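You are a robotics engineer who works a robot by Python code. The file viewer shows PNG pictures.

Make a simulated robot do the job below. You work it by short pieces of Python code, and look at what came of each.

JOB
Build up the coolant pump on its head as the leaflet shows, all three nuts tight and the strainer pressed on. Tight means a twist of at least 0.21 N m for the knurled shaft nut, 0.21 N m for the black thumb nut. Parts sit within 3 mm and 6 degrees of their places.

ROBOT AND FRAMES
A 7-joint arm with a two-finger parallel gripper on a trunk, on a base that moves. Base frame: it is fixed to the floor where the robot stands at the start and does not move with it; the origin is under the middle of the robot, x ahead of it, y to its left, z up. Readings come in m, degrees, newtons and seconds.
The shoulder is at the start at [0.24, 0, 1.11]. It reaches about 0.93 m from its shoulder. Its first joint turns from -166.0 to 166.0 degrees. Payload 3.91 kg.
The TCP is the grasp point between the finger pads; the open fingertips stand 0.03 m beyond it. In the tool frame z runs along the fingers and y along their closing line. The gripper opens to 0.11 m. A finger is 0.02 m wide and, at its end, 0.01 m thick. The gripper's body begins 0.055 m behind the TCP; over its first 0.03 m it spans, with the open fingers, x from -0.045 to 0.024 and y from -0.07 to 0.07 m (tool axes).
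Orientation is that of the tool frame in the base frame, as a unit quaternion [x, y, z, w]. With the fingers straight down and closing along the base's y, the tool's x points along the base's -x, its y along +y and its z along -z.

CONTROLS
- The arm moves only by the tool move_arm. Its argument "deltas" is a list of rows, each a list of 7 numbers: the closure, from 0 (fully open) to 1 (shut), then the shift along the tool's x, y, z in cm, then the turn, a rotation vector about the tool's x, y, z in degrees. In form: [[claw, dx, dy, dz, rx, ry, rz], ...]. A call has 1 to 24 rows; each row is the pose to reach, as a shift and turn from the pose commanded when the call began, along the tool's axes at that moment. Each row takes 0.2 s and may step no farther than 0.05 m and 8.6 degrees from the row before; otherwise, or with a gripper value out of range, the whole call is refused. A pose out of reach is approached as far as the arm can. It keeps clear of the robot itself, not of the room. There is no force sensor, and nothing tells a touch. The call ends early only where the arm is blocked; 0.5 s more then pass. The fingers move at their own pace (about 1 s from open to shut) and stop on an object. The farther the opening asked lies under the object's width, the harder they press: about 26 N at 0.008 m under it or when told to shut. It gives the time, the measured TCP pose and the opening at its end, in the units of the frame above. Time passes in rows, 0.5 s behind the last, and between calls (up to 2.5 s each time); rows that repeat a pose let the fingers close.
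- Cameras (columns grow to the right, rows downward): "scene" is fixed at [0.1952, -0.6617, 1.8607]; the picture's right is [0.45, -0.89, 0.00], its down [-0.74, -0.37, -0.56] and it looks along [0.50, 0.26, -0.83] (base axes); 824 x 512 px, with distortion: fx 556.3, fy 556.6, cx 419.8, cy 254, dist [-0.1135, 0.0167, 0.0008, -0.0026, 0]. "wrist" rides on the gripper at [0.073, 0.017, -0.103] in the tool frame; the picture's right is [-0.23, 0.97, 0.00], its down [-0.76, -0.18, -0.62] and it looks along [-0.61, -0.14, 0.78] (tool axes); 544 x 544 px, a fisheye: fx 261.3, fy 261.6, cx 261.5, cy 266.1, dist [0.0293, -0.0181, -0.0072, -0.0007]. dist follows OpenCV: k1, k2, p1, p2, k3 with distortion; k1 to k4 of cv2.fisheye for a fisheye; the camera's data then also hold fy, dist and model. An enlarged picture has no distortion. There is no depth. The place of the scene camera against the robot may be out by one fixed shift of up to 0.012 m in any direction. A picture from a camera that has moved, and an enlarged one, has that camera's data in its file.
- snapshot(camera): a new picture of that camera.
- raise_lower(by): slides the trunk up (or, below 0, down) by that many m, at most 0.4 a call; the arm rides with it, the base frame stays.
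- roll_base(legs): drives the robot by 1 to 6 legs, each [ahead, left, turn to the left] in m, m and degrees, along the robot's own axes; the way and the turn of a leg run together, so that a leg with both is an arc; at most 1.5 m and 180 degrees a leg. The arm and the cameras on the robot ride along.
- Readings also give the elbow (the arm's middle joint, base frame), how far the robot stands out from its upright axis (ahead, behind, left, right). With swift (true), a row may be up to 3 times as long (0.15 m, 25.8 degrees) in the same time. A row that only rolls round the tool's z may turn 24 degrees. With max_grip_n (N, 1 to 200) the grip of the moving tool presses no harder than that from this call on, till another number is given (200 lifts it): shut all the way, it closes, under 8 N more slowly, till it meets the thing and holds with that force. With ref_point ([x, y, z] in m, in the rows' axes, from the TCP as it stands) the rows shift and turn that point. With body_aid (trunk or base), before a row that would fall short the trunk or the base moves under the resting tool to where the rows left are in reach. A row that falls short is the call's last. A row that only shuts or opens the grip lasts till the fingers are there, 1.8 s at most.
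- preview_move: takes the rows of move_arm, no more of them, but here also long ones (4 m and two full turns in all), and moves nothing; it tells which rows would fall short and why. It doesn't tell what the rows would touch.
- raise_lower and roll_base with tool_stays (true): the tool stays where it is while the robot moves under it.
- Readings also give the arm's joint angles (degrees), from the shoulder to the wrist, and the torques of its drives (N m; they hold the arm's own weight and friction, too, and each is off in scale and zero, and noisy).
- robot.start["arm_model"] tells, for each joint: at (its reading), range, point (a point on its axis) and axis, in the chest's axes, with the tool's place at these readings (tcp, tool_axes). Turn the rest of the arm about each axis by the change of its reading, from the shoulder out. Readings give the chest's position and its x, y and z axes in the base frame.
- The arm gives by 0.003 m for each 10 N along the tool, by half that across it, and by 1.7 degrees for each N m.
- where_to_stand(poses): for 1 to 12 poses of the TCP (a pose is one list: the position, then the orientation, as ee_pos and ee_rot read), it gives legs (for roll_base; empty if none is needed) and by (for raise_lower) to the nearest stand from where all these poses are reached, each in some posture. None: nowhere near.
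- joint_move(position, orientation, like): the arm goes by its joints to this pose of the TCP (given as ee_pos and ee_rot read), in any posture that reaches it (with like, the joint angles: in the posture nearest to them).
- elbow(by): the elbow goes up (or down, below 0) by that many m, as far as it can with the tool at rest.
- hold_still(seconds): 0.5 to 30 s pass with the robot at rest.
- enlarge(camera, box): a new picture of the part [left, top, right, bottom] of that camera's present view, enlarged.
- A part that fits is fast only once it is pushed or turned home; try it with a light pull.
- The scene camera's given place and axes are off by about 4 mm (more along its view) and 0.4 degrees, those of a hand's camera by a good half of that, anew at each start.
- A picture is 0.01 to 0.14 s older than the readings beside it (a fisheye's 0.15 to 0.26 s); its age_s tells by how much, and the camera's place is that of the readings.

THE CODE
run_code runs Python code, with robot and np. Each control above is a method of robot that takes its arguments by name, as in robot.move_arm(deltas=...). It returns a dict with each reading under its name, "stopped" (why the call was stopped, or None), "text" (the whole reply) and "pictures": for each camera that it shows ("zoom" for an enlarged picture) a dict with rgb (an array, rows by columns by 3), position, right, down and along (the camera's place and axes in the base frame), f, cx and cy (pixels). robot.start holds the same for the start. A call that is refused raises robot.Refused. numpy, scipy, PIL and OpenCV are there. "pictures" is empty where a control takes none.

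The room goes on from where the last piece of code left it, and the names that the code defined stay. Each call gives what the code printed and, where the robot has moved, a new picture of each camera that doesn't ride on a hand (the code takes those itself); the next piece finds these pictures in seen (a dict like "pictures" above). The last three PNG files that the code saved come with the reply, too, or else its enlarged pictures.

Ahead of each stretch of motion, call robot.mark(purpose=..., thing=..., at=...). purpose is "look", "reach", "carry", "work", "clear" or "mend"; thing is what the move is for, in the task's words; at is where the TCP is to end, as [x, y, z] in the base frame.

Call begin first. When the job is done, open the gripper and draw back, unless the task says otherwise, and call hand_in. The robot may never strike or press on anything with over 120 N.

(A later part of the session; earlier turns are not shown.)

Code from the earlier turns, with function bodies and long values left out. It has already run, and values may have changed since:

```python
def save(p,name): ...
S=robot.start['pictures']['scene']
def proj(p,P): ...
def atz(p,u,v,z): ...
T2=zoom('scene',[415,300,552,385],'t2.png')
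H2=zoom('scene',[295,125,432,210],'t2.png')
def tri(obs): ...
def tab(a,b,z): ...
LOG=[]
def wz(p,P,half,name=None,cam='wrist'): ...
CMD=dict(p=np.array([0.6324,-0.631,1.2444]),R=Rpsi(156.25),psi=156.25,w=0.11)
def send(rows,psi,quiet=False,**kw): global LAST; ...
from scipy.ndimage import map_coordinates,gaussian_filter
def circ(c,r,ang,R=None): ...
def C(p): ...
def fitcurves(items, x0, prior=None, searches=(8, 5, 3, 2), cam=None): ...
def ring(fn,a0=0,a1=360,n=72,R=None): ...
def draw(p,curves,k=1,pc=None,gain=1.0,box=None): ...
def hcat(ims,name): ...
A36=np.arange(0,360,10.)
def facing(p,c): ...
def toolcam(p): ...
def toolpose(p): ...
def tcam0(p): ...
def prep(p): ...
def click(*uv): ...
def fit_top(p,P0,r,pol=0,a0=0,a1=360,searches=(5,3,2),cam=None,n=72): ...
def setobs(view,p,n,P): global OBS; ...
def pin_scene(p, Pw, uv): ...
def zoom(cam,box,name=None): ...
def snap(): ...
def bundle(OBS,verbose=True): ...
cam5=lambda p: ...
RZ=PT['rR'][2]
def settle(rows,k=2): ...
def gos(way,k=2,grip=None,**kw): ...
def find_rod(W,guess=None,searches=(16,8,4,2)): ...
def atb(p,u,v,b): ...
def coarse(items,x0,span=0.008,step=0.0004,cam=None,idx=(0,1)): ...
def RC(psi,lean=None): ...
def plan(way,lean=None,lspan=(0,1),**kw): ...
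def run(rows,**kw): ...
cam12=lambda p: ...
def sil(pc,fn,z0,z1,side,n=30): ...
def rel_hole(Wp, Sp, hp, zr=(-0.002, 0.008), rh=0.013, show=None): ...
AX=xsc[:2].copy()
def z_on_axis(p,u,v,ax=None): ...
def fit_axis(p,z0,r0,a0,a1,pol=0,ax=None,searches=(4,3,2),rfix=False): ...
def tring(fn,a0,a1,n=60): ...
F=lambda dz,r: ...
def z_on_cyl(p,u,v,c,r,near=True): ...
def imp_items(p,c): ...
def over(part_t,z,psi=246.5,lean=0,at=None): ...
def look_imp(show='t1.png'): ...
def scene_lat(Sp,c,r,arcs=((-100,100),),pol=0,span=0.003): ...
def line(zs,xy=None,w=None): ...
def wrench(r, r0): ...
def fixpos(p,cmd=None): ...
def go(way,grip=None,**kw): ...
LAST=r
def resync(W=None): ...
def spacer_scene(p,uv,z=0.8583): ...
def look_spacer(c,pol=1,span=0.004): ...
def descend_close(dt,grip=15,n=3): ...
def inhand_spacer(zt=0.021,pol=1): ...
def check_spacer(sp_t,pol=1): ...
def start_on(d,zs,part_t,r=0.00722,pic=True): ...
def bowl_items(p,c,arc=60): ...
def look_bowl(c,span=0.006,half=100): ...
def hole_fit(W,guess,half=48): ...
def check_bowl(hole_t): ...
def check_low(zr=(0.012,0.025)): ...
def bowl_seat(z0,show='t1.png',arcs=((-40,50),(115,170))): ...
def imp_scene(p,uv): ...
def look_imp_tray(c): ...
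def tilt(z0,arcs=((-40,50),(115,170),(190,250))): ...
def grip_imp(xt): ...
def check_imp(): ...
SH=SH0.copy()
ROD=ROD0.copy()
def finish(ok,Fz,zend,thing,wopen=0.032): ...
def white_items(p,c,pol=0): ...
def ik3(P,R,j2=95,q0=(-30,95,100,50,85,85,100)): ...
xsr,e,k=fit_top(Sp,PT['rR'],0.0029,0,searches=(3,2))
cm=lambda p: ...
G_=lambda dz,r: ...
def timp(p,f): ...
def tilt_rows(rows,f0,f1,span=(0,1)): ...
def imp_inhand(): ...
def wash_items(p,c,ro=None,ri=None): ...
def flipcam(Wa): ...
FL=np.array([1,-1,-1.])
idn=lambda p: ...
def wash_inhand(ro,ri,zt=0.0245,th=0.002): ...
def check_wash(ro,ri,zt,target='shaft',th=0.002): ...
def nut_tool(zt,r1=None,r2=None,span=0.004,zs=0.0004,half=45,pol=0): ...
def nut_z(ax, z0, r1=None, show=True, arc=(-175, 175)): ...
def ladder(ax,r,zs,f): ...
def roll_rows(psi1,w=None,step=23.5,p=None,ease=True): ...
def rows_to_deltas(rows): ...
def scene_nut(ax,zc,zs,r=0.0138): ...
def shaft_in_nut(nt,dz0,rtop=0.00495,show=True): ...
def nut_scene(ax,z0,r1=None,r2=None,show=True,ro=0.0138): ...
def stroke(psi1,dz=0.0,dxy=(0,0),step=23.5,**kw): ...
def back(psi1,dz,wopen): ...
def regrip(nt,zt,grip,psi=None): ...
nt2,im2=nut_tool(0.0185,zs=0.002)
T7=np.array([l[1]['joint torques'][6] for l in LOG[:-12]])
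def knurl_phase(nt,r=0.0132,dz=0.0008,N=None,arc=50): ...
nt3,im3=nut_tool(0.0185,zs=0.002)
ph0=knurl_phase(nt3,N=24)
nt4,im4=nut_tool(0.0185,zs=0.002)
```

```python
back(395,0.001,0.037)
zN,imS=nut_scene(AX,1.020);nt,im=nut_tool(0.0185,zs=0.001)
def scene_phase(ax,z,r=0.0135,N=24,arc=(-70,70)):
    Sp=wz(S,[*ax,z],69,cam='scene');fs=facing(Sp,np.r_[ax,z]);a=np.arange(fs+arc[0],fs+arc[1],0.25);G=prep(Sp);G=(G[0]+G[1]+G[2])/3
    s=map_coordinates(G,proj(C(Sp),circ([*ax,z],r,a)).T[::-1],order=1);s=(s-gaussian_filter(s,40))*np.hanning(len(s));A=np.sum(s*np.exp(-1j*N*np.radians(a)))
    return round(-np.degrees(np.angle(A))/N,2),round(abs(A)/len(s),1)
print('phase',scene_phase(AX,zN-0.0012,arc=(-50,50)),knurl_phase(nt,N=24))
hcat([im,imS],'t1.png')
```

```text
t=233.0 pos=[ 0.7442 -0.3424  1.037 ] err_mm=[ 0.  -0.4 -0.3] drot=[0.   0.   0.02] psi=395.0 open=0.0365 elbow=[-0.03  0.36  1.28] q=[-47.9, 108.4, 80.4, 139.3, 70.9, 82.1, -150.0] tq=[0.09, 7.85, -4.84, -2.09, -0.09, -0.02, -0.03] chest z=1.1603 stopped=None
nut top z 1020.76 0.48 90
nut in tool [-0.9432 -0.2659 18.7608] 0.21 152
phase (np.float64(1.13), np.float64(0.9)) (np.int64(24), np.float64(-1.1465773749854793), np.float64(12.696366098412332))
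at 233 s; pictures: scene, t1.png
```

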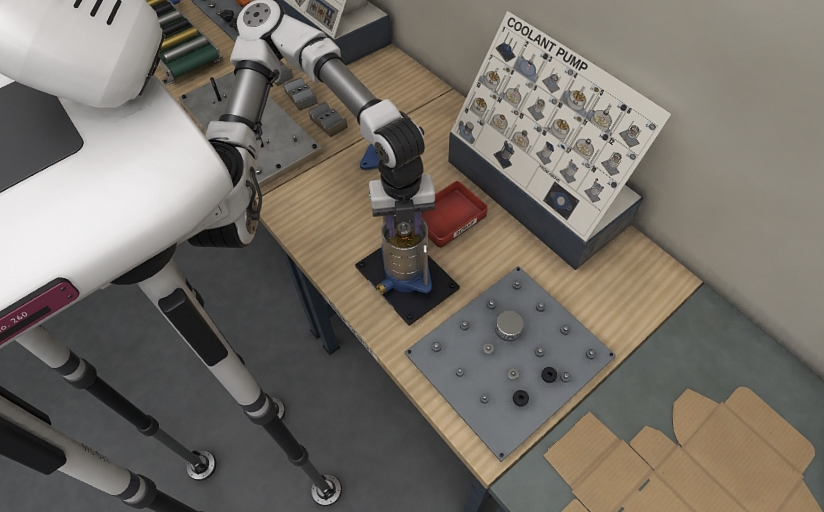

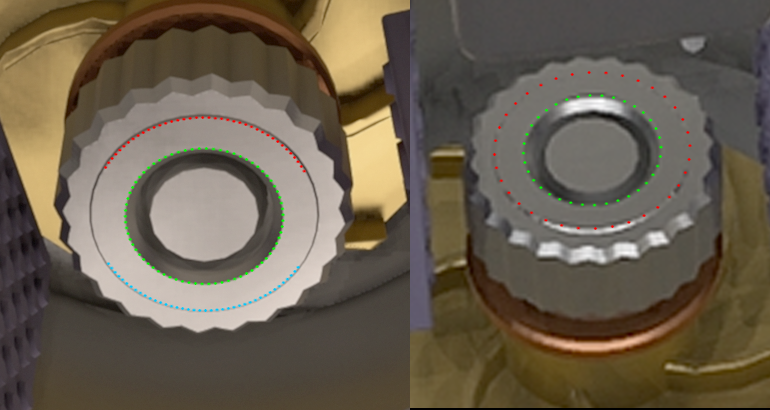

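```python
ph_a=knurl_phase(nt,N=24)[1]+395
regrip(nt,0.0185,200)
ntc,im=nut_tool(0.0185,zs=0.001);print(knurl_phase(ntc,N=24))
run([(CMD['p'],RC(p_),0.0,p_,0) for p_ in (390,372)])
run([(CMD['p'],RC(p_),0.0,p_,0) for p_ in (350,)])
send([(CMD['p'],CMD['R'],0.037)],CMD['psi'])
nt,im=nut_tool(0.0185,zs=0.001);ph_b=knurl_phase(nt,N=24)[1]+350;print('nut turned by (mod 15)',(ph_b-ph_a+7.5)%15-7.5)
zN,imS=nut_scene(AX,1.020);hcat([im,imS],'t1.png')
```

```text
nut in tool [-0.8118 -0.1753 18.815 ] 0.22 152
(np.int64(24), np.float64(-1.2702611255704894), np.float64(12.775898610513222))
t=234.8 pos=[ 0.7421 -0.3415  1.0374] err_mm=[-1.2  0.8  0.4] drot=[-0.11 -0.01  0.4 ] psi=372.0 open=0.0269 elbow=[-0.02  0.36  1.26] q=[-47.2, 105.2, 79.1, 139.3, 71.8, 85.4, -128.5] tq=[-0.23, 7.83, -4.74, -2.0, 0.12, -0.2, 0.26] chest z=1.1586 stopped=None
t=235.3 pos=[ 0.7423 -0.341   1.0376] err_mm=[-1.   1.3  0.6] drot=[0.   0.   0.37] psi=350.0 open=0.0278 elbow=[-0.01  0.36  1.25] q=[-46.7, 102.7, 78.2, 139.3, 72.8, 87.9, -107.2] tq=[1.38, 7.53, -5.3, -2.52, 0.42, -0.5, 0.17] chest z=1.1586 stopped=None
t=236.1 pos=[ 0.7432 -0.3417  1.0376] err_mm=[-0.1  0.6  0.6] drot=[ 0.23 -0.02 -0.33] psi=350.0 open=0.0371 elbow=[-0.01  0.36  1.24] q=[-46.5, 102.7, 78.4, 139.2, 73.0, 87.9, -106.7] tq=[-0.22, 7.38, -5.02, -1.83, 0.01, 0.07, 0.02] chest z=1.1586 stopped=None
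nut in tool [-0.7606 -1.5321 17.8164] 0.31 148
nut turned by (mod 15) 0.12971329800012654
nut top z 1020.5 0.55 82
at 236 s; pictures: scene, t1.png
```

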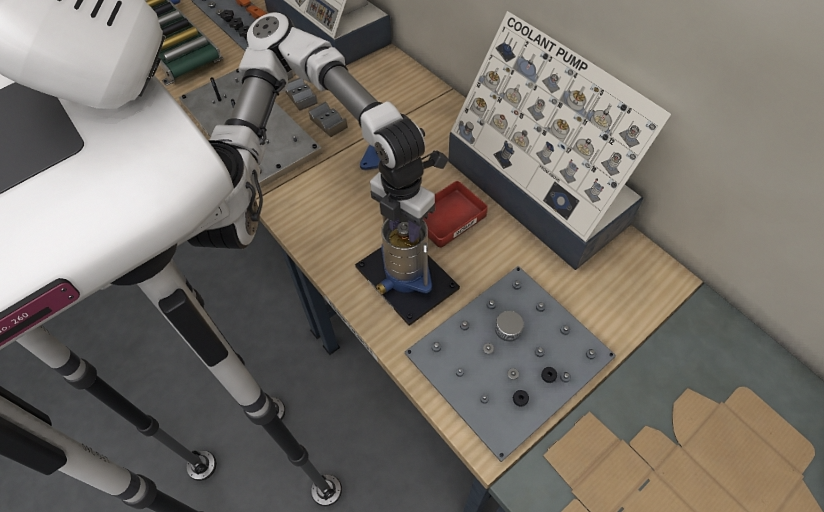

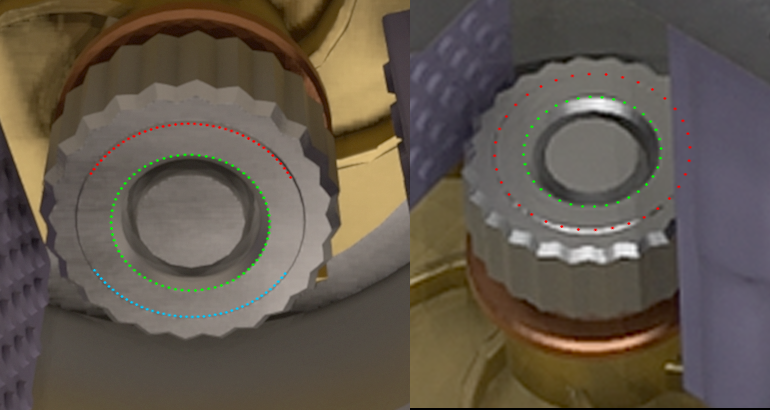

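```python
Sp=wz(S,[1.05,-0.12,0.85],69,cam='scene');HC=Sp
cv0=atz(C(H2),538,145,0.861);h1=atz(C(H2),423,235,0.852);h2=atz(C(H2),651,90,0.852);print(cv0,(h1+h2)/2,np.linalg.norm(h1-h2),np.degrees(np.arctan2(*(h2-h1)[1::-1])))
print(np.abs(proj(C(HC),cv0)))
cvm=(h1+h2)/2;yaw=np.degrees(np.arctan2(*(h2-h1)[1::-1]))
robot.mark(purpose='reach',thing='blue cover',at=[cvm[0],cvm[1],0.884])
p0=CMD['p']
gos([[p0[0],p0[1],1.10],tab(0.15,0.27,1.06),[cvm[0],cvm[1],0.97],[cvm[0],cvm[1],0.915]],psi=360+yaw,turn=(0.2,0.8),w=0.06,wat=0.2,blend=[0.03,0.08,0.04],vmax=0.047)
W=snap();WV=wz(C(W),[cvm[0],cvm[1],0.855],125)
hcat([draw(WV,[np.array([h1,h2,cv0])],gain=1.4,k=2,box=(100,20,450,520))],'t1.png')
```

```text
[ 1.0459 -0.1171  0.861 ] [ 1.0452 -0.1173  0.852 ] 0.1269991633058467 -20.75818186571046
[433.2818 249.6989]
t=239.6 pos=[ 1.0462 -0.1175  0.9149] err_mm=[ 1.  -0.2 -0.1] drot=[ 0.3  -0.29  0.14] psi=339.2 open=0.0597 elbow=[-0.15  0.46  1.15] q=[-74.0, 88.1, 94.4, 102.6, 93.1, 86.1, -31.6] tq=[-0.13, 11.03, -6.08, 0.25, 0.14, -0.17, 0.01] chest z=1.16 stopped=None
at 240 s; pictures: scene, t1.png
```

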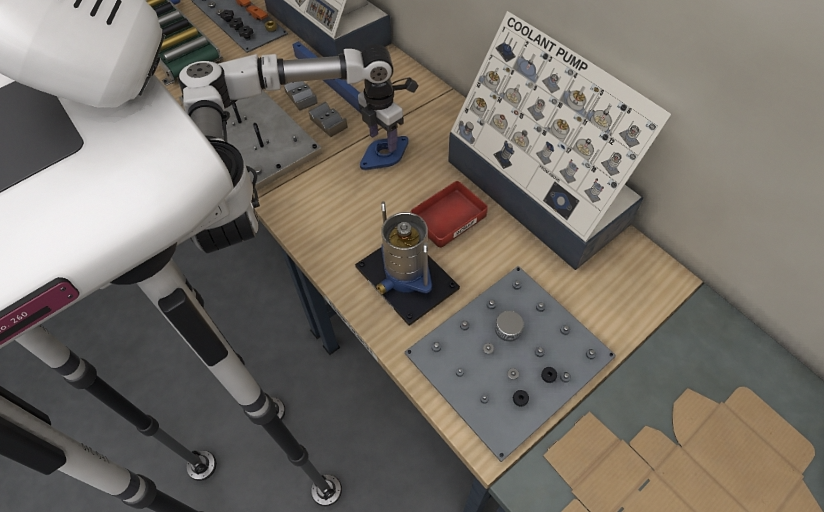

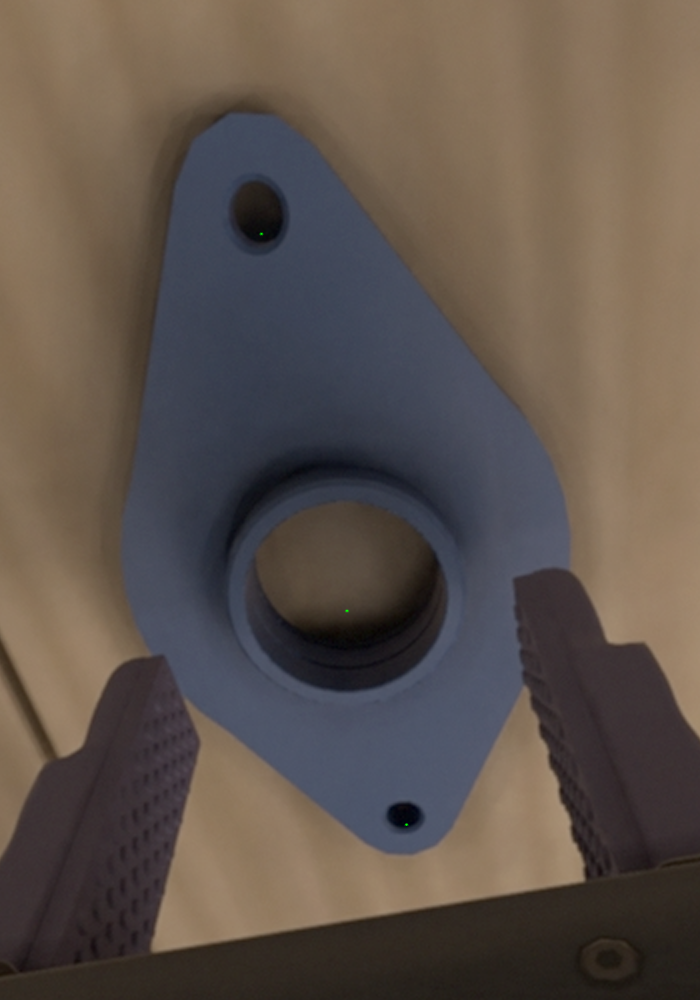

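```python
def circ2(p,c0,r0,pol=0,span=0.004,arc=None):
    fa=facing(p,c0);it=[(p,ring(lambda x:(x[:3],x[3]),*((0,360) if arc is None else (fa+arc[0],fa+arc[1]))),pol)]
    x=coarse(it,[*c0,r0],span,0.0002);x,e,k=fitcurves(it,x,searches=(3,2),prior=[1,1,1e-6,1]);return x,e,it
Wh1=wz(C(W),h1,40);Wh2=wz(C(W),h2,40);Wc=wz(C(W),cv0,52)
res={}
for n,pw,c0,r0 in [('h1',Wh1,h1,0.0045),('h2',Wh2,h2,0.0045),('boss',Wc,cv0,0.0185)]:
    xw_,e,itw=circ2(pw,c0,r0,1,0.006,(-80,80) if n=='boss' and 0 else None);xs_,e2,its=circ2(H2,c0,r0,1,0.002)
    X,er=tri([(C(pw),*proj(C(pw),xw_[:3])),(C(H2),*proj(C(H2),xs_[:3]))]);print(n,xw_*1000,round(e,2),xs_*1000,round(e2,2),'stereo',X*1000,np.round(er[0]*2000,2));res[n]=(xw_,itw,X)
hcat([draw(Wh2,[res['h2'][1][0][1](res['h2'][0])[0]],gain=1.6,box=(170,150,380,440)),draw(Wh1,[res['h1'][1][0][1](res['h1'][0])[0]],gain=1.6,box=(170,150,380,400)),draw(Wc,[res['boss'][1][0][1](res['boss'][0])[0]],gain=1.6)],'t1.png')
hcat([draw(H2,[],3,gain=1.6,box=(380,55,700,290))],'t2.png')
```

```text
h1 [988.7321 -95.7325 852.       4.3619] 0.1 [985.0521 -94.8496 852.       4.4419] 0.1 stereo [986.7933 -94.1764 849.6021] 1.19
h2 [1107.0033 -141.6652  852.        4.3344] 0.31 [1104.281  -140.1459  852.        4.4628] 0.12 stereo [1106.4937 -140.3033  850.0002] 2.51
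boss [1050.2419 -120.1967  861.       18.5193] 0.38 [1046.1515 -116.5258  861.       19.9155] 0.17 stereo [1048.4961 -117.3207  858.1423] 4.31
at 240 s; pictures: t1.png, t2.png
```

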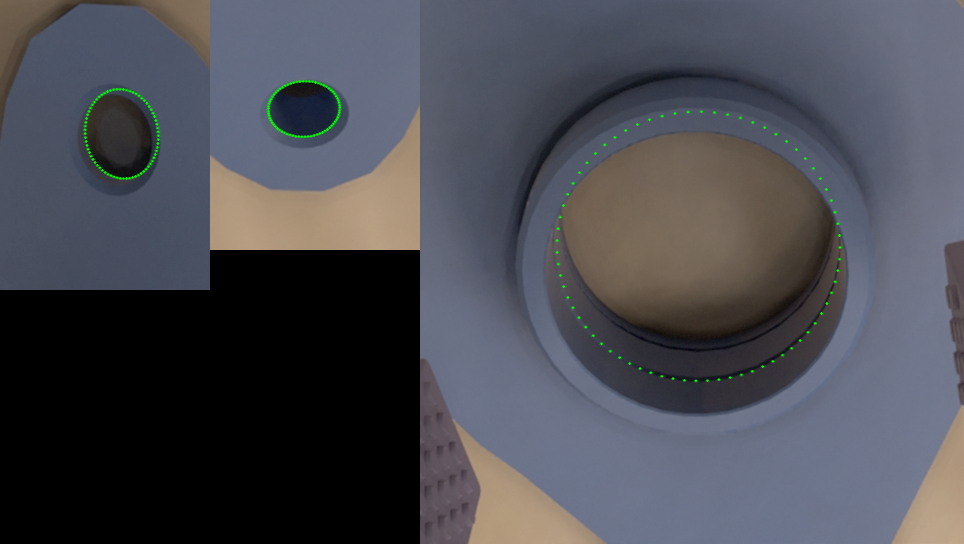

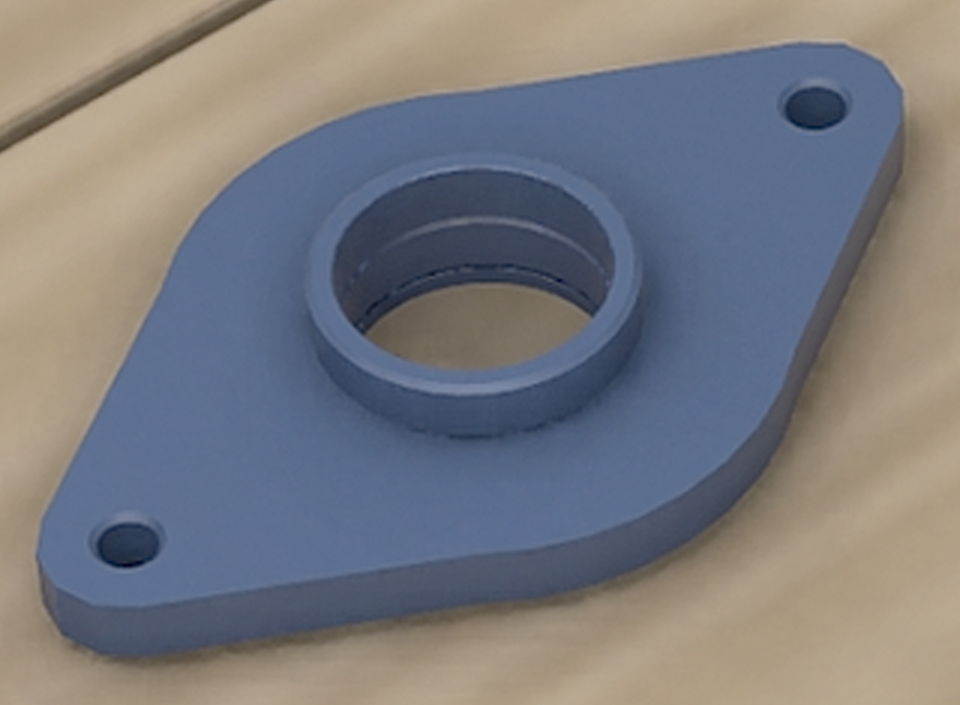

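```python
def cover_holes(W,g1,g2,span=0.004,pics=None):
    out=[];ims=[]
    for g in (g1,g2):
        p=wz(C(W),g,38);x,e,it=circ2(p,g,0.0044,1,span);out.append((p,proj(C(p),x[:3]),x,e));u,v=proj(C(p),g)
        ims.append(draw(p,[it[0][1](x)[0][::2]],gain=1.7,box=[int(q) for q in (u-110,v-110,u+110,v+110)]))
    z=g1[2]
    for _ in range(5):
        a,b=[atz(C(p),*uv,z) for p,uv,_,_ in out];L=np.linalg.norm(a-b);z=C(W)['position'][2]-(C(W)['position'][2]-z)*0.128/L
    a,b=[atz(C(p),*uv,z) for p,uv,_,_ in out];print('holes',a*1000,b*1000,[round(o[3],2) for o in out],[round(o[2][3]*1000,2) for o in out]);return a,b,ims
a,b,ims=cover_holes(W,res['h2'][0][:3],res['h1'][0][:3],0.002)
t,R=toolpose(W);cm=(a+b)/2;yaw2=np.degrees(np.arctan2(*(a-b)[1::-1]));print(cm,yaw2,R.T@(cm-t))
ct=R.T@(cm-t)
# dark hole edge lies 1 mm under the plate's top; finger tips 1.5 mm over the plate
descend_close([ct[0],ct[1],ct[2]-0.0325],grip=200)
W=snap();t,R=toolpose(W);a,b,ims=cover_holes(W,t+R@[0.064,0,0.0325],t+R@[-0.064,0,0.0325])
ha,hb=R.T@(a-t),R.T@(b-t);print(ha*1000,hb*1000)
hcat(ims+[draw(wz(toolcam(W),[0,0,0.025],70),[],gain=1.7)],'t1.png')
```

```text
holes [1106.9993 -141.4931  850.4352] [987.693  -95.1248 850.4352] [0.32, 0.07] [np.float64(4.33), np.float64(4.36)]
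[ 1.0473 -0.1183  0.8504] -21.23855829975633 [0.0014 0.0006 0.0642]
t=241.9 pos=[ 1.0466 -0.1174  0.8839] err_mm=[0.3 0.9 0.6] drot=[ 0.2  -0.15  0.25] psi=339.2 open=0.0478 elbow=[-0.15  0.46  1.13] q=[-73.5, 86.0, 97.2, 101.7, 95.6, 83.9, -31.5] tq=[0.26, 11.17, -6.15, 0.68, 0.06, 0.14, 0.07] chest z=1.16 stopped=None
holes [1107.3205 -140.5727  850.2849] [987.6896 -95.0485 850.2849] [0.09, 0.11] [np.float64(4.44), np.float64(4.39)]
[64.8084  0.3744 33.4597] [-63.1899  -0.2793  33.4065]
at 242 s; pictures: scene, t1.png
```

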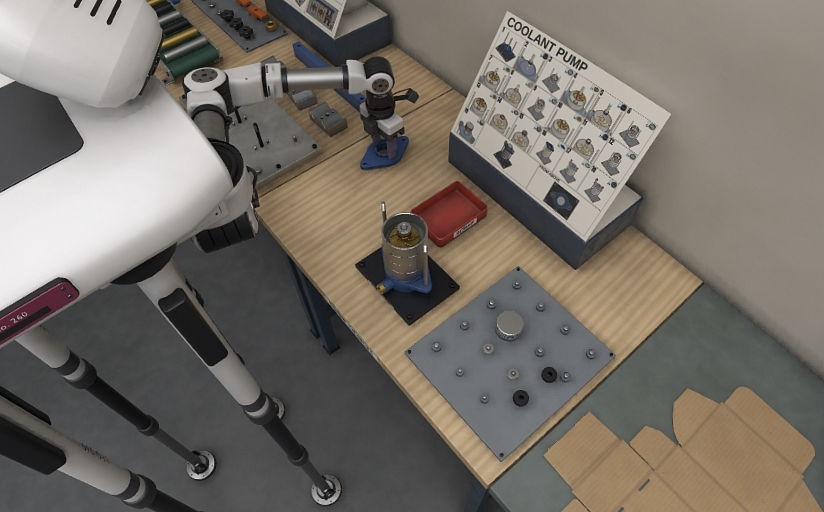

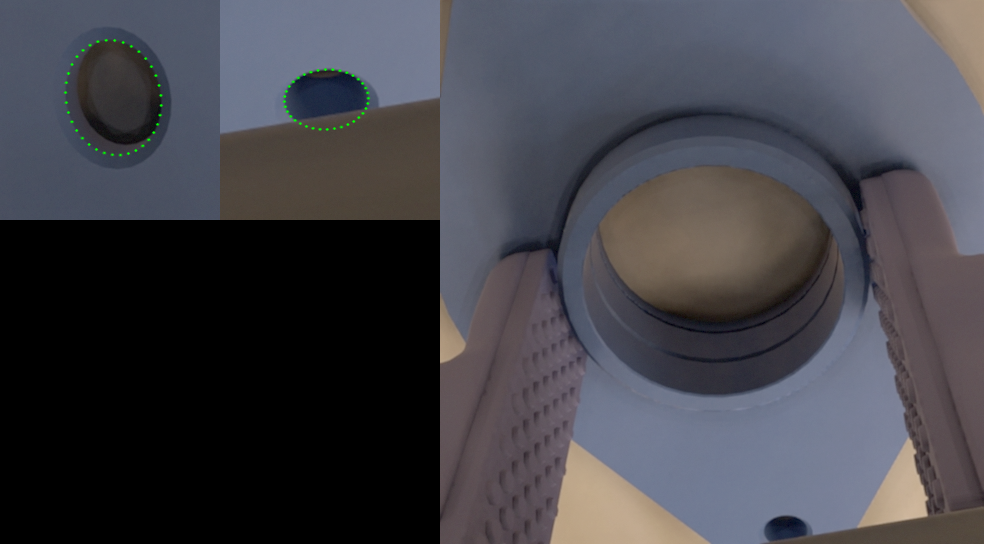

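```python
cov_t=(ha+hb)/2;PSI=246.8
T=over(cov_t,1.082,psi=PSI)+[-0.0004,-0.0006,0]
robot.mark(purpose='carry',thing='blue cover',at=[T[0],T[1],1.05])
p0=CMD['p']
gos([[p0[0],p0[1],0.98],tab(0.09,0.17,1.105),[T[0],T[1],1.105],T],psi=PSI,turn=(0.15,0.85),blend=[0.04,0.07,0.02],vmax=0.042)
W=snap();t,R=toolpose(W);a,b,ims=cover_holes(W,t+R@ha,t+R@hb,0.002);print(R.T@(a-t)*1000,R.T@(b-t)*1000)
Wr=wz(C(W),a,38);u,v=proj(C(Wr),a);Sp=wz(S,[*AX,1.04],80,cam='scene')
hcat(ims+[draw(Wr,[circ(ROD,0.00297,A36)],2,gain=1.7,box=[int(q) for q in (u-100,v-100,u+100,v+100)])],'t1.png');save(Sp,'t2.png')
```

```text
t=246.4 pos=[ 0.7456 -0.3382  1.0805] err_mm=[ 0.4  1.6 -1.5] drot=[0.  0.  0.2] psi=246.8 open=0.0478 elbow=[-0.02  0.36  1.26] q=[-47.6, 104.0, 71.4, 137.0, 66.9, 91.8, -2.4] tq=[-0.2, 8.21, -6.21, -3.98, -0.09, 0.07, 0.03] chest z=1.1608 stopped=None
holes [ 718.7674 -398.2855 1047.7889] [ 770.5074 -281.2088 1047.7889] [0.29, 0.11] [np.float64(4.3), np.float64(4.44)]
[65.1899  1.4666 33.3239] [-62.7986  -0.197   32.9251]
at 246 s; pictures: scene, t1.png, t2.png
```

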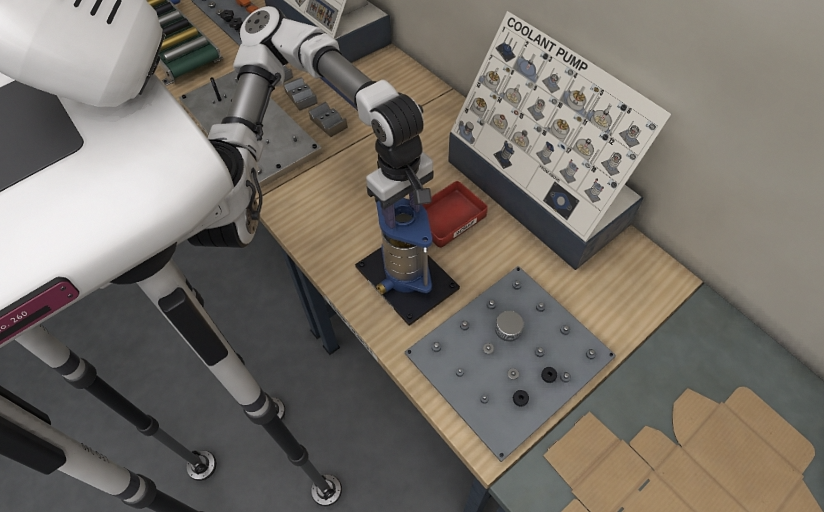

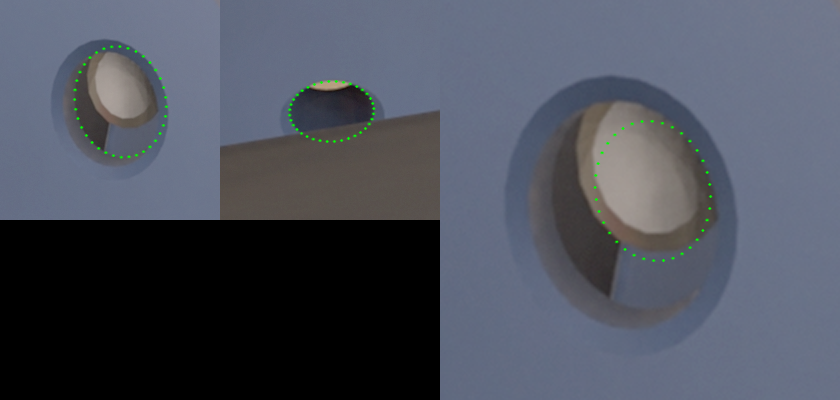

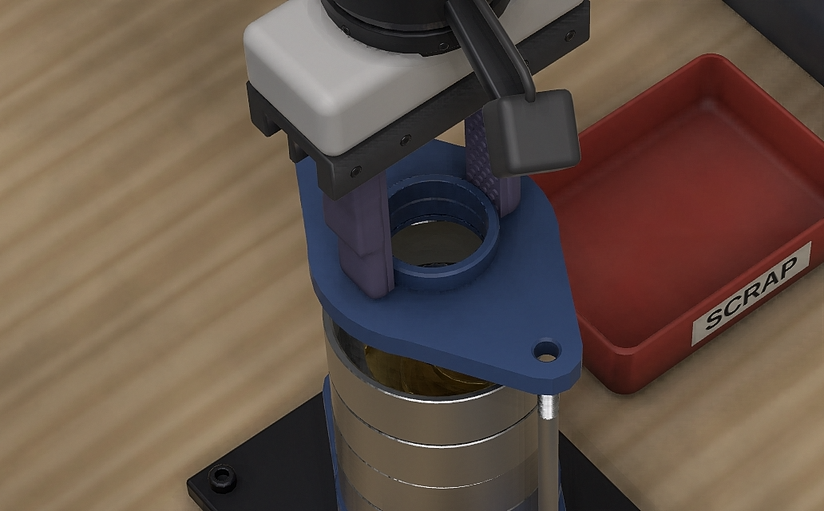

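```python
zt=t[2]-0.0324
def fitc(p,uv,z,r,pol=0,searches=(3,2)):
    x,e,k=fit_top(p,atz(C(p),*uv,z),r,pol,searches=searches);return x,e
u0,v0=int(u-100),int(v-100)
xa_,e=fitc(Wr,(u0+(621-440)/2,v0+215/2),zt,0.0055,1);print('near hole',xa_*1000,e)
xrod,e=fitc(Wr,(u0+(643-440)/2,v0+165/2),RZ-0.001,0.00297,-1);print('rod',xrod*1000,e,(xrod[:3]-ROD)*1000)
Wf=wz(C(W),b,38);fa=facing(Wf,b);it=[(Wf,ring(lambda x:(x[:3],x[3]),fa-100,fa+100),1)]
xb_,e,k=fitcurves(it,[b[0],b[1],zt,0.0055],searches=(3,2),prior=[1,1,1e-6,0.0001]);print('far',xb_*1000,e)
bb=atz(C(Wf),*proj(C(Wf),b),zt-0.001);print('far by dark edge',bb*1000)
Wc=wz(C(W),t+R@[0,0,0.024],62);xc_,e,itc=circ2(Wc,t+R@[0.0008,0,0.0235],0.0205,0,0.002,(100,260));print('boss',xc_*1000,e)
dirh=np.degrees(np.arctan2(*(bb-xa_[:3])[1::-1]));print('dir',dirh,np.linalg.norm((bb-xa_[:3])[:2]),'dir to boss',np.degrees(np.arctan2(*(xc_[:3]-xa_[:3])[1::-1])),'rod-hole',(xrod[:2]-xa_[:2])*1000)
# scene: near hole against the rod
xs_,e=fitc(Sp,(546,349),zt+0.001,0.0055,0);print('scene near hole',xs_*1000,e,'rod scene',xsr*1000)
hcat([draw(Wr,[circ(xa_[:3],xa_[3],A36),circ(xrod[:3],xrod[3],A36)],2,gain=1.7,box=[int(q) for q in (u-100,v-100,u+100,v+100)]),draw(Wc,[itc[0][1](xc_)[0]],gain=1.7)],'t1.png')
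```

```text
near hole [ 719.9475 -398.3514 1048.5092    5.481 ] 0.09989386434277689
rod [ 719.0523 -399.39   1034.3469    2.9941] 0.1633510241017602 [-0.6075 -0.9767 -1.    ]
far [ 770.7178 -280.8462 1048.5092    5.4779] 0.252910595252533
far by dark edge [ 770.6498 -280.9708 1047.5092]
boss [ 745.5276 -339.3396 1057.4118   20.1468] 0.0925910103714552
dir 66.63815244387033 0.12786292579781536 dir to boss 66.56446753984928 rod-hole [-0.8951 -1.0386]
scene near hole [ 720.3622 -397.4949 1049.5092    5.2424] 0.1740681869101091 rod scene [ 719.3293 -398.447  1035.3469    2.9462]
at 246 s; pictures: t1.png
```

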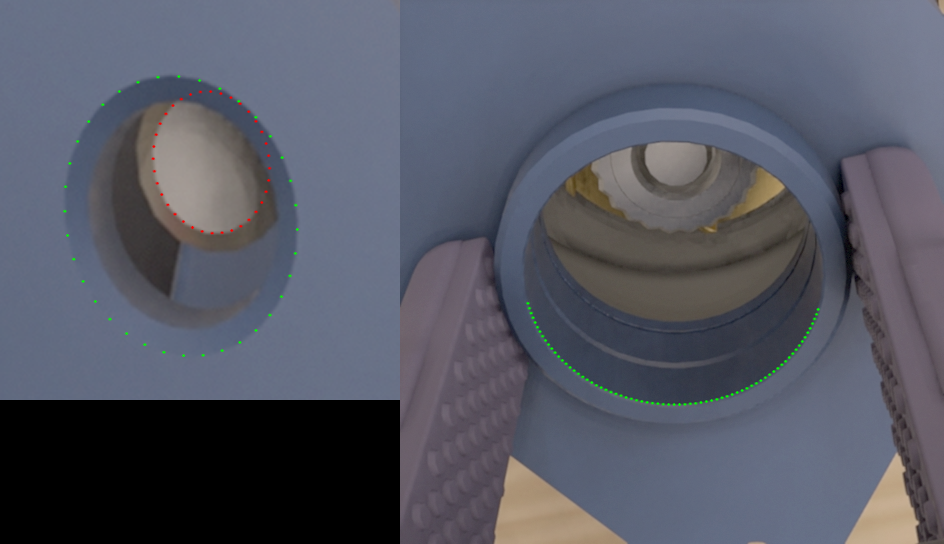

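```python
CMD['psi']=246.7;z=CMD['p'][2];r0=LAST
run(line([z-0.0005,z-0.003,z-0.006,z-0.009,z-0.012,z-0.014],CMD['p'][:2]+[-0.0007,-0.0008]));Fz=wrench(LAST,r0);print(Fz)
def cover_look():
    W=snap();t,R=toolpose(W);Wr=wz(C(W),t+R@ha,38);u,v=proj(C(Wr),t+R@ha)
    return draw(Wr,[circ(t+R@(ha-[0,0,0.001]),0.0055,A36)],gain=1.7,box=[int(q) for q in (u-130,v-130,u+130,v+130)])
im=cover_look()
if Fz[2]<7 and LAST['ee_pos'][2]-CMD['p'][2]<0.002:
    run(line([z-0.018,z-0.023,z-0.026,z-0.027]));print(wrench(LAST,r0))
Sp=wz(S,[*AX,1.02],69,cam='scene')
hcat([im,cover_look()],'t1.png');save(Sp,'t2.png')
```

```text
t=247.9 pos=[ 0.7443 -0.3395  1.0673] err_mm=[-0.2  1.1 -0.7] drot=[0.   0.   0.14] psi=246.7 open=0.0478 elbow=[-0.02  0.36  1.25] q=[-47.1, 103.4, 73.5, 137.8, 68.9, 90.7, -3.0] tq=[0.49, 7.95, -6.21, -3.13, 0.05, -0.14, -0.03] chest z=1.1608 stopped=None
[0.4091 1.1506 1.7264]
t=249.2 pos=[ 0.745  -0.3399  1.054 ] err_mm=[ 0.5  0.7 -1. ] drot=[0.   0.   0.14] psi=246.7 open=0.0478 elbow=[-0.02  0.36  1.25] q=[-47.1, 102.8, 75.4, 138.7, 70.7, 89.7, -3.4] tq=[0.4, 8.15, -6.22, -3.19, -0.15, -0.15, 0.0] chest z=1.1608 stopped=None
[1.0933 0.7402 0.9606]
at 249 s; pictures: scene, t1.png, t2.png
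```

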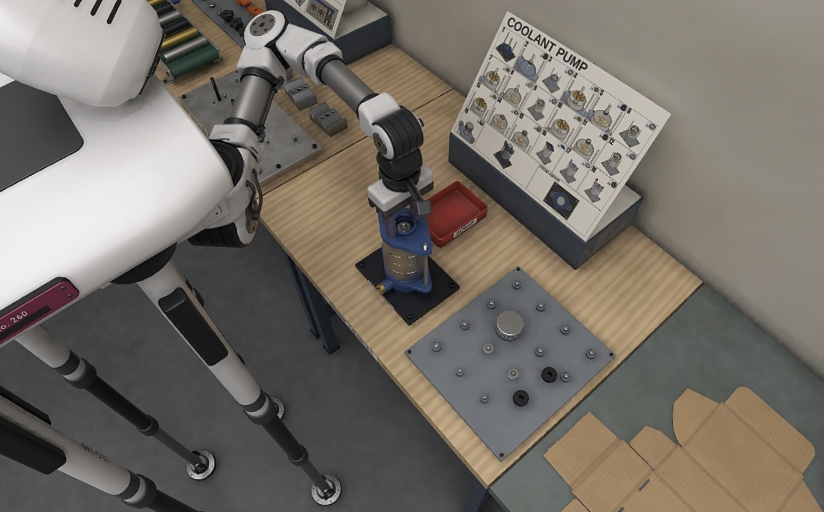

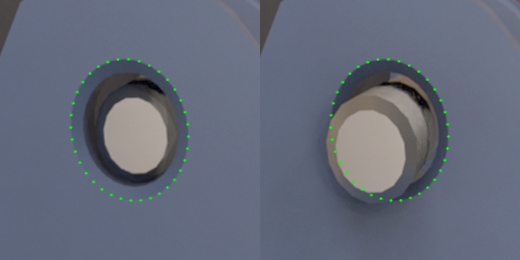

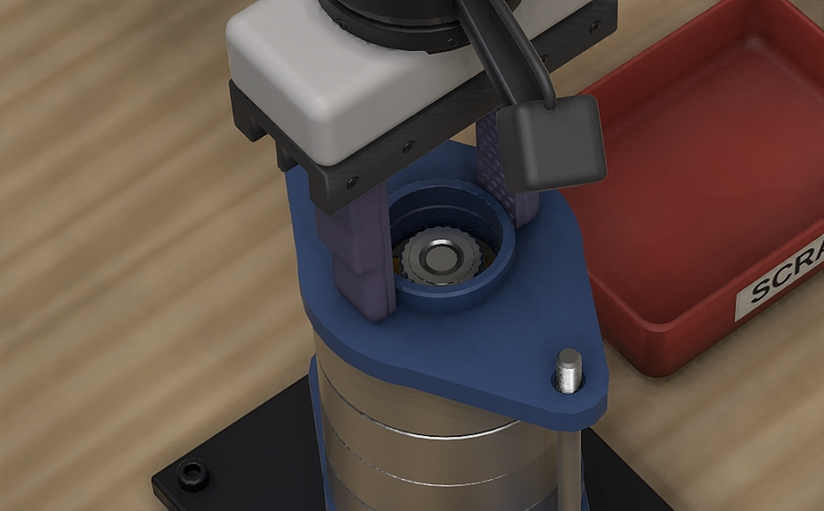

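```python
RS=xsr[:2].copy()
def cover_z():
    Sp=wz(S,[*AX,1.02],69,cam='scene')
    u,v=proj(C(Sp),np.r_[RS,1.018]);fs=facing(Sp,np.r_[RS,1.018])
    it=[(Sp,ring(lambda x:(x[:3],0.0054),fs-100,fs+100),1)];x=coarse(it,[*RS,1.019],0.004,0.0002,idx=(0,2));x,e,k=fitcurves(it,x,searches=(2,1.5),prior=[0.0003,0.0003,1]);print('near hole',(x[:2]-RS)*1000,x[2]*1000,round(e,2))
    it2=[(Sp,ring(lambda x:(x[:3],0.0202),fs-10,fs+200),0)];y=coarse(it2,[*AX,1.028],0.004,0.0002,idx=(0,2));y,e,k=fitcurves(it2,y,searches=(2,1.5),prior=[0.0003,0.0003,1]);print('collar',(y[:2]-AX)*1000,y[2]*1000,round(e,2))
    return draw(Sp,[it[0][1](x)[0][::3],it2[0][1](y)[0][::2]],2,gain=1.4,box=(290,160,640,500))
im0=cover_z()
r0=LAST;z=CMD['p'][2]
run(line([z-0.002,z-0.0045,z-0.007,z-0.008,z-0.008],CMD['p'][:2]+[0.0003,0]));print(wrench(LAST,r0))
hcat([cover_z()],'t1.png')
```

```text
near hole [-0.7636 -0.0884] 1023.1343647150824 0.36
collar [-0.1714  0.582 ] 1031.4254714746103 0.47
t=250.3 pos=[ 0.7459 -0.3395  1.0511] err_mm=[1.1 1.1 4.1] drot=[-0.16  0.03  0.3 ] psi=246.7 open=0.0478 elbow=[-0.02  0.36  1.25] q=[-47.1, 102.5, 76.1, 138.6, 71.4, 89.5, -3.2] tq=[0.97, 7.22, -3.54, -0.1, -0.82, -0.53, 0.0] chest z=1.1611 stopped=None
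[ 4.0311 -0.1098 10.1199]
near hole [ 1.0344 -0.0685] 1020.2890486493528 0.38
collar [-0.3365 -0.2989] 1030.099899226055 0.44
at 250 s; pictures: scene, t1.png
```

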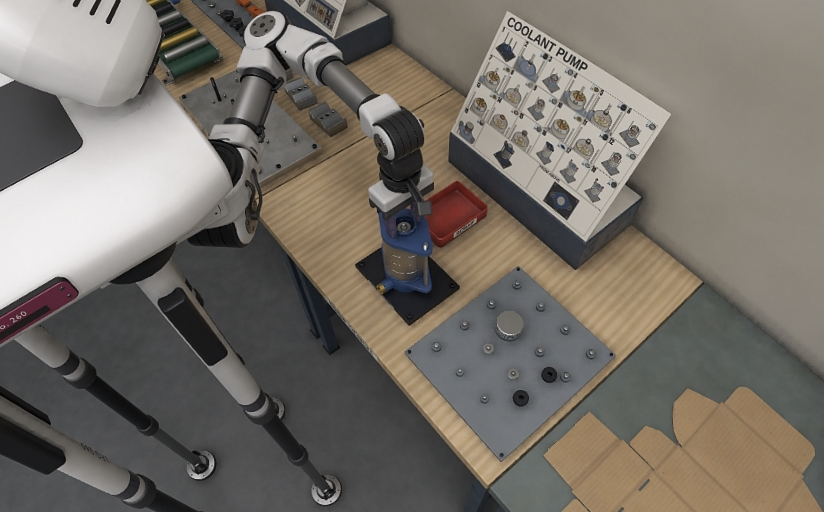

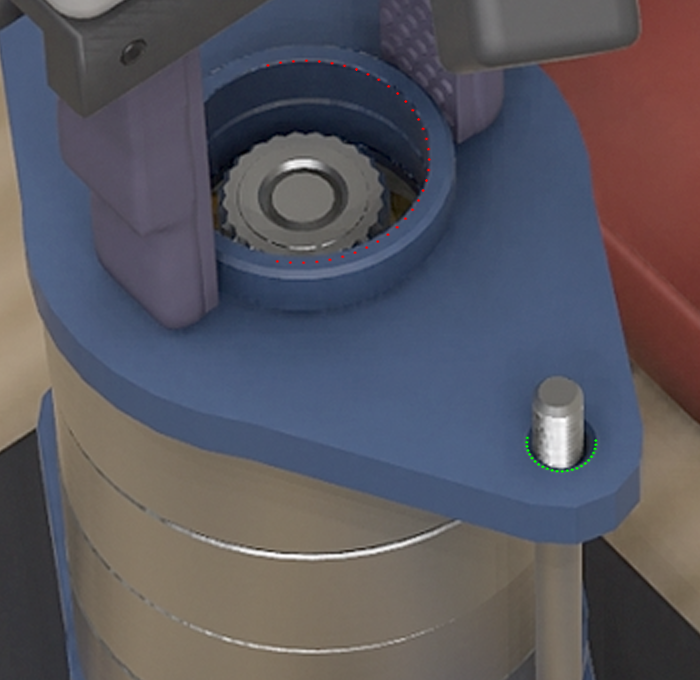

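```python
robot.mark(purpose='work',thing='blue cover',at=[SH[0],SH[1],1.047])
p0=CMD['p'].copy();u_=np.array([0.99,0.14,0])
seq=[(0,-0.002),(-0.002,-0.003),(-0.003,-0.003),(-0.001,-0.003),(0.001,-0.003),(-0.001,-0.003),(-0.003,-0.003),(-0.001,-0.003),(0.001,-0.003),(-0.0005,-0.003),(-0.0005,-0.003)]
run([(p0+u_*s+[0,0,dz],RC(CMD['psi']),0.0,CMD['psi'],0) for s,dz in seq]);print(wrench(LAST,r0))
hcat([cover_z()],'t1.png')
```

```text
t=251.5 pos=[ 0.7431 -0.3389  1.0503] err_mm=[-1.2  1.7  6.3] drot=[ 0.06 -0.1   0.3 ] psi=246.7 open=0.0478 elbow=[-0.02  0.36  1.25] q=[-47.0, 102.6, 76.2, 138.8, 71.4, 89.4, -3.5] tq=[0.45, 8.08, -6.24, -2.58, -0.05, -0.25, -0.01] chest z=1.1605 stopped=stopped in row 4: the arm was blocked; the commanded pose is now the measured one
clock: 251.5
ee_pos: [0.7431, -0.3389, 1.0503]
ee_rot: [-0.552, 0.834, 0.0, 0.001]
opening: 0.0478
joint angles: [-47.0, 102.6, 76.2, 138.8, 71.4, 89.4, -3.5]
joint torques: [0.45, 8.08, -6.24, -2.58, -0.05, -0.25, -0.01]
elbow: [0.8754, -0.0026, 1.2476]
joints allow a turn about the tool's z of: [180.0, -170.0]
trunk travel left (down, up): [-0.676, 0.006]
robot x, y, heading: [0.3216, -0.0139, -23.4]
stands out: [0.588, 0.34, 0.34, 0.34]
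chest position: [0.4501, -0.0726, 1.1605]
chest axes: [[0.9185, -0.3953, -0.0003], [0.3953, 0.9185, 0.0001], [0.0003, -0.0002, 1.0]]
stopped in row 4: the arm was blocked; the commanded pose is now the measured one
Traceback (most recent call last):
  File "code112", line 5, in <module>
    run([(p0+u_*s+[0,0,dz],RC(CMD['psi']),0.0,CMD['psi'],0) for s,dz in seq]);print(wrench(LAST,r0))
    ~~~^^^^^^^^^^^^^^^^^^^^^^^^^^^^^^^^^^^^^^^^^^^^^^^^^^^^^^^^^^^^^^^^^^^^^^
  File "code39", line 16, in run
    r=send([x[:3] for x in part],part[-1][3],quiet=i+m<len(rows),**kw)
  File "code19", line 23, in send
    if r['stopped']: print(r['text']); raise RuntimeError('stopped')
                                       ^^^^^^^^^^^^^^^^^^^^^^^^^^^^^
RuntimeError: stopped
at 252 s; pictures: scene
```

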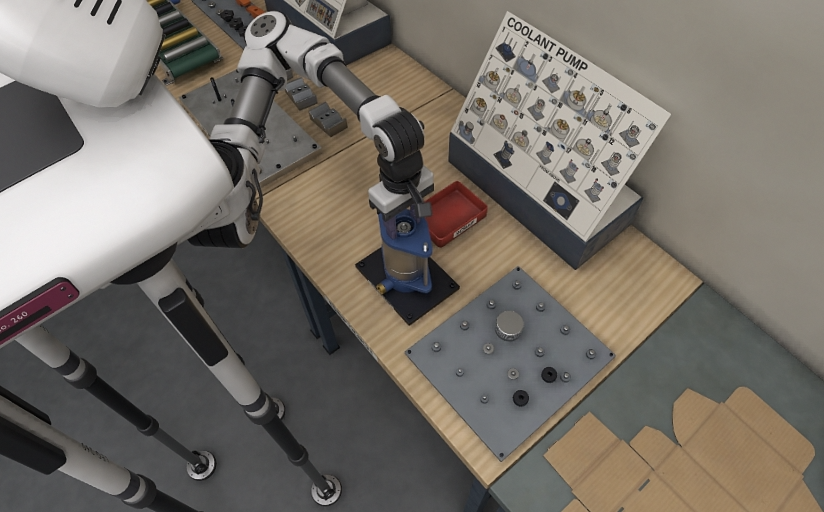

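```python
resync();CMD['lean']=0
im=cover_z();W=snap();t,R=toolpose(W)
a,b,ims=None,None,None
Wc=wz(C(W),t+R@[0,0,0.03],62)
hcat([im,draw(Wc,[],gain=1.7)],'t1.png');hcat([cover_look()],'t2.png')
```

```text
cmd [ 0.7435 -0.3397  1.0499]
near hole [0.9672 0.2538] 1016.3507942971472 0.3
collar [0.0083 0.1404] 1027.358780771199 0.37
at 252 s; pictures: t1.png, t2.png
```

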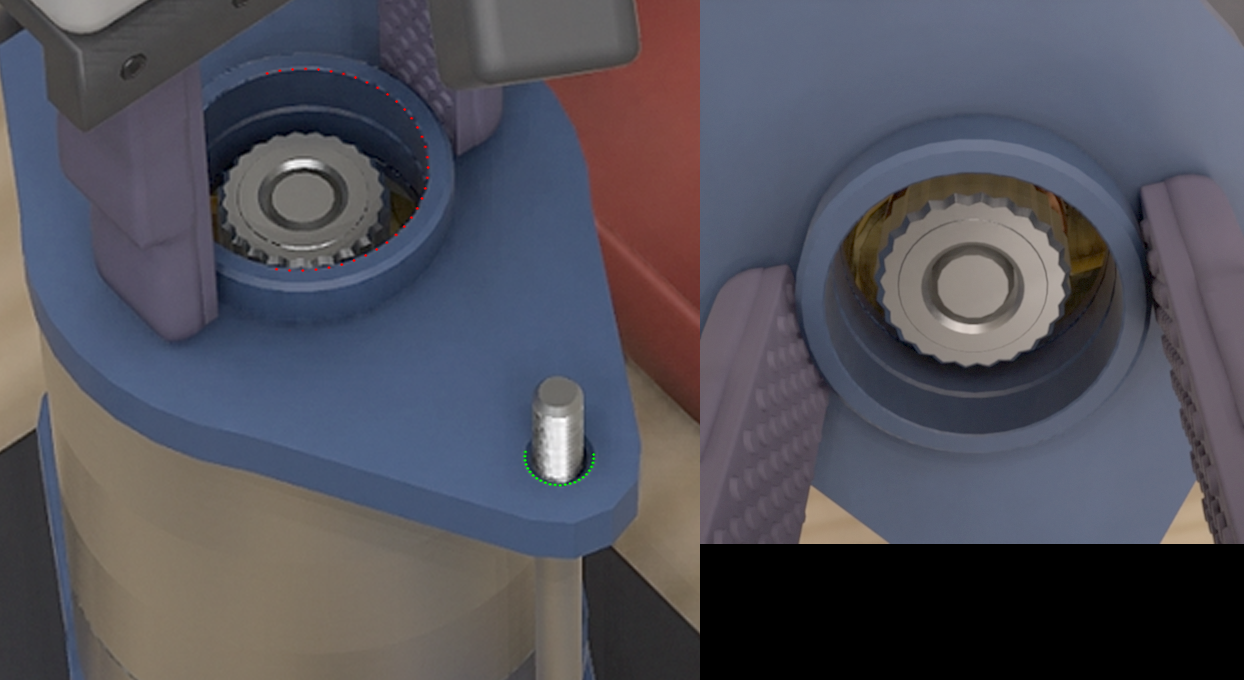

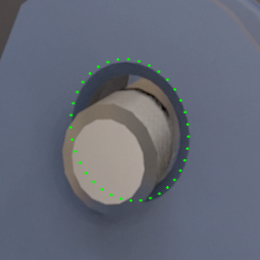

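```python
robot.mark(purpose='clear',thing='blue cover',at=[SH[0],SH[1],1.10])
send([(CMD['p'],CMD['R'],0.06)],CMD['psi'],quiet=True)
def wash_scene(p,uv,z=0.856):
    c=atz(C(p),*uv,z);it=wash_items(p,c);x,e,k=fitcurves(it[:2],[*c,0.0105,0.005,0.002],searches=(3,2),prior=[1,1,1e-6,1,1,1e-6]);print(x*1000,round(e,2));return x
w1=wash_scene(T2,(438,286));w2=wash_scene(T2,(588,439))
robot.mark(purpose='reach',thing='first washer',at=[w1[0],w1[1],0.881])
p0=CMD['p']
gos([[p0[0],p0[1],1.10],tab(0.012,-0.19,1.085),[w1[0],w1[1],0.98],[w1[0],w1[1],0.90]],psi=246.5,w=0.031,wat=0.3,blend=[0.025,0.05,0.04],vmax=0.047)
def look_wash(c,ro=0.0105,ri=0.005):
    W=snap();Wa=wz(C(W),c,45);it=wash_items(Wa,c);x0=coarse(it[:2],[*c,ro,ri,0.002],0.004,0.0002);x,e,k=fitcurves(it,x0,searches=(3,2),prior=[1,1,1e-6,1,1,1])
    t,R=toolpose(W);print('washer',x*1000,round(e,2),'in tool',R.T@(x[:3]-t)*1000);return x,R.T@(x[:3]-t),draw(Wa,[i[1](x)[0] for i in it],gain=1.3,box=(110,110,440,440))
x,xt,im=look_wash(w1[:3]-[0,0,0.0012],w1[3],w1[4])
hcat([im,cover_z()],'t1.png')
```

```text
[ 664.5547 -565.9995  856.       10.4735    5.0802    2.    ] 0.08
[ 636.8821 -630.3627  856.       10.4243    5.0742    2.    ] 0.06
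t=255.2 pos=[ 0.6656 -0.5651  0.8999] err_mm=[ 1.   0.9 -0.1] drot=[-0.25 -0.03 -0.01] psi=246.5 open=0.0306 elbow=[0.08 0.1  1.2 ] q=[-1.4, 97.8, 104.1, 109.3, 87.3, 74.1, -16.4] tq=[-0.63, 10.92, -6.17, -0.22, -0.1, -0.03, 0.03] chest z=1.1609 stopped=None
washer [ 663.7266 -565.0088  854.8      10.6998    5.1138    1.8311] 0.26 in tool [ 0.1115  1.9791 44.9739]
near hole [0.7666 0.2246] 1016.5910677698897 0.3
collar [0.6281 0.5538] 1026.511398917725 0.27
at 255 s; pictures: scene, t1.png
```

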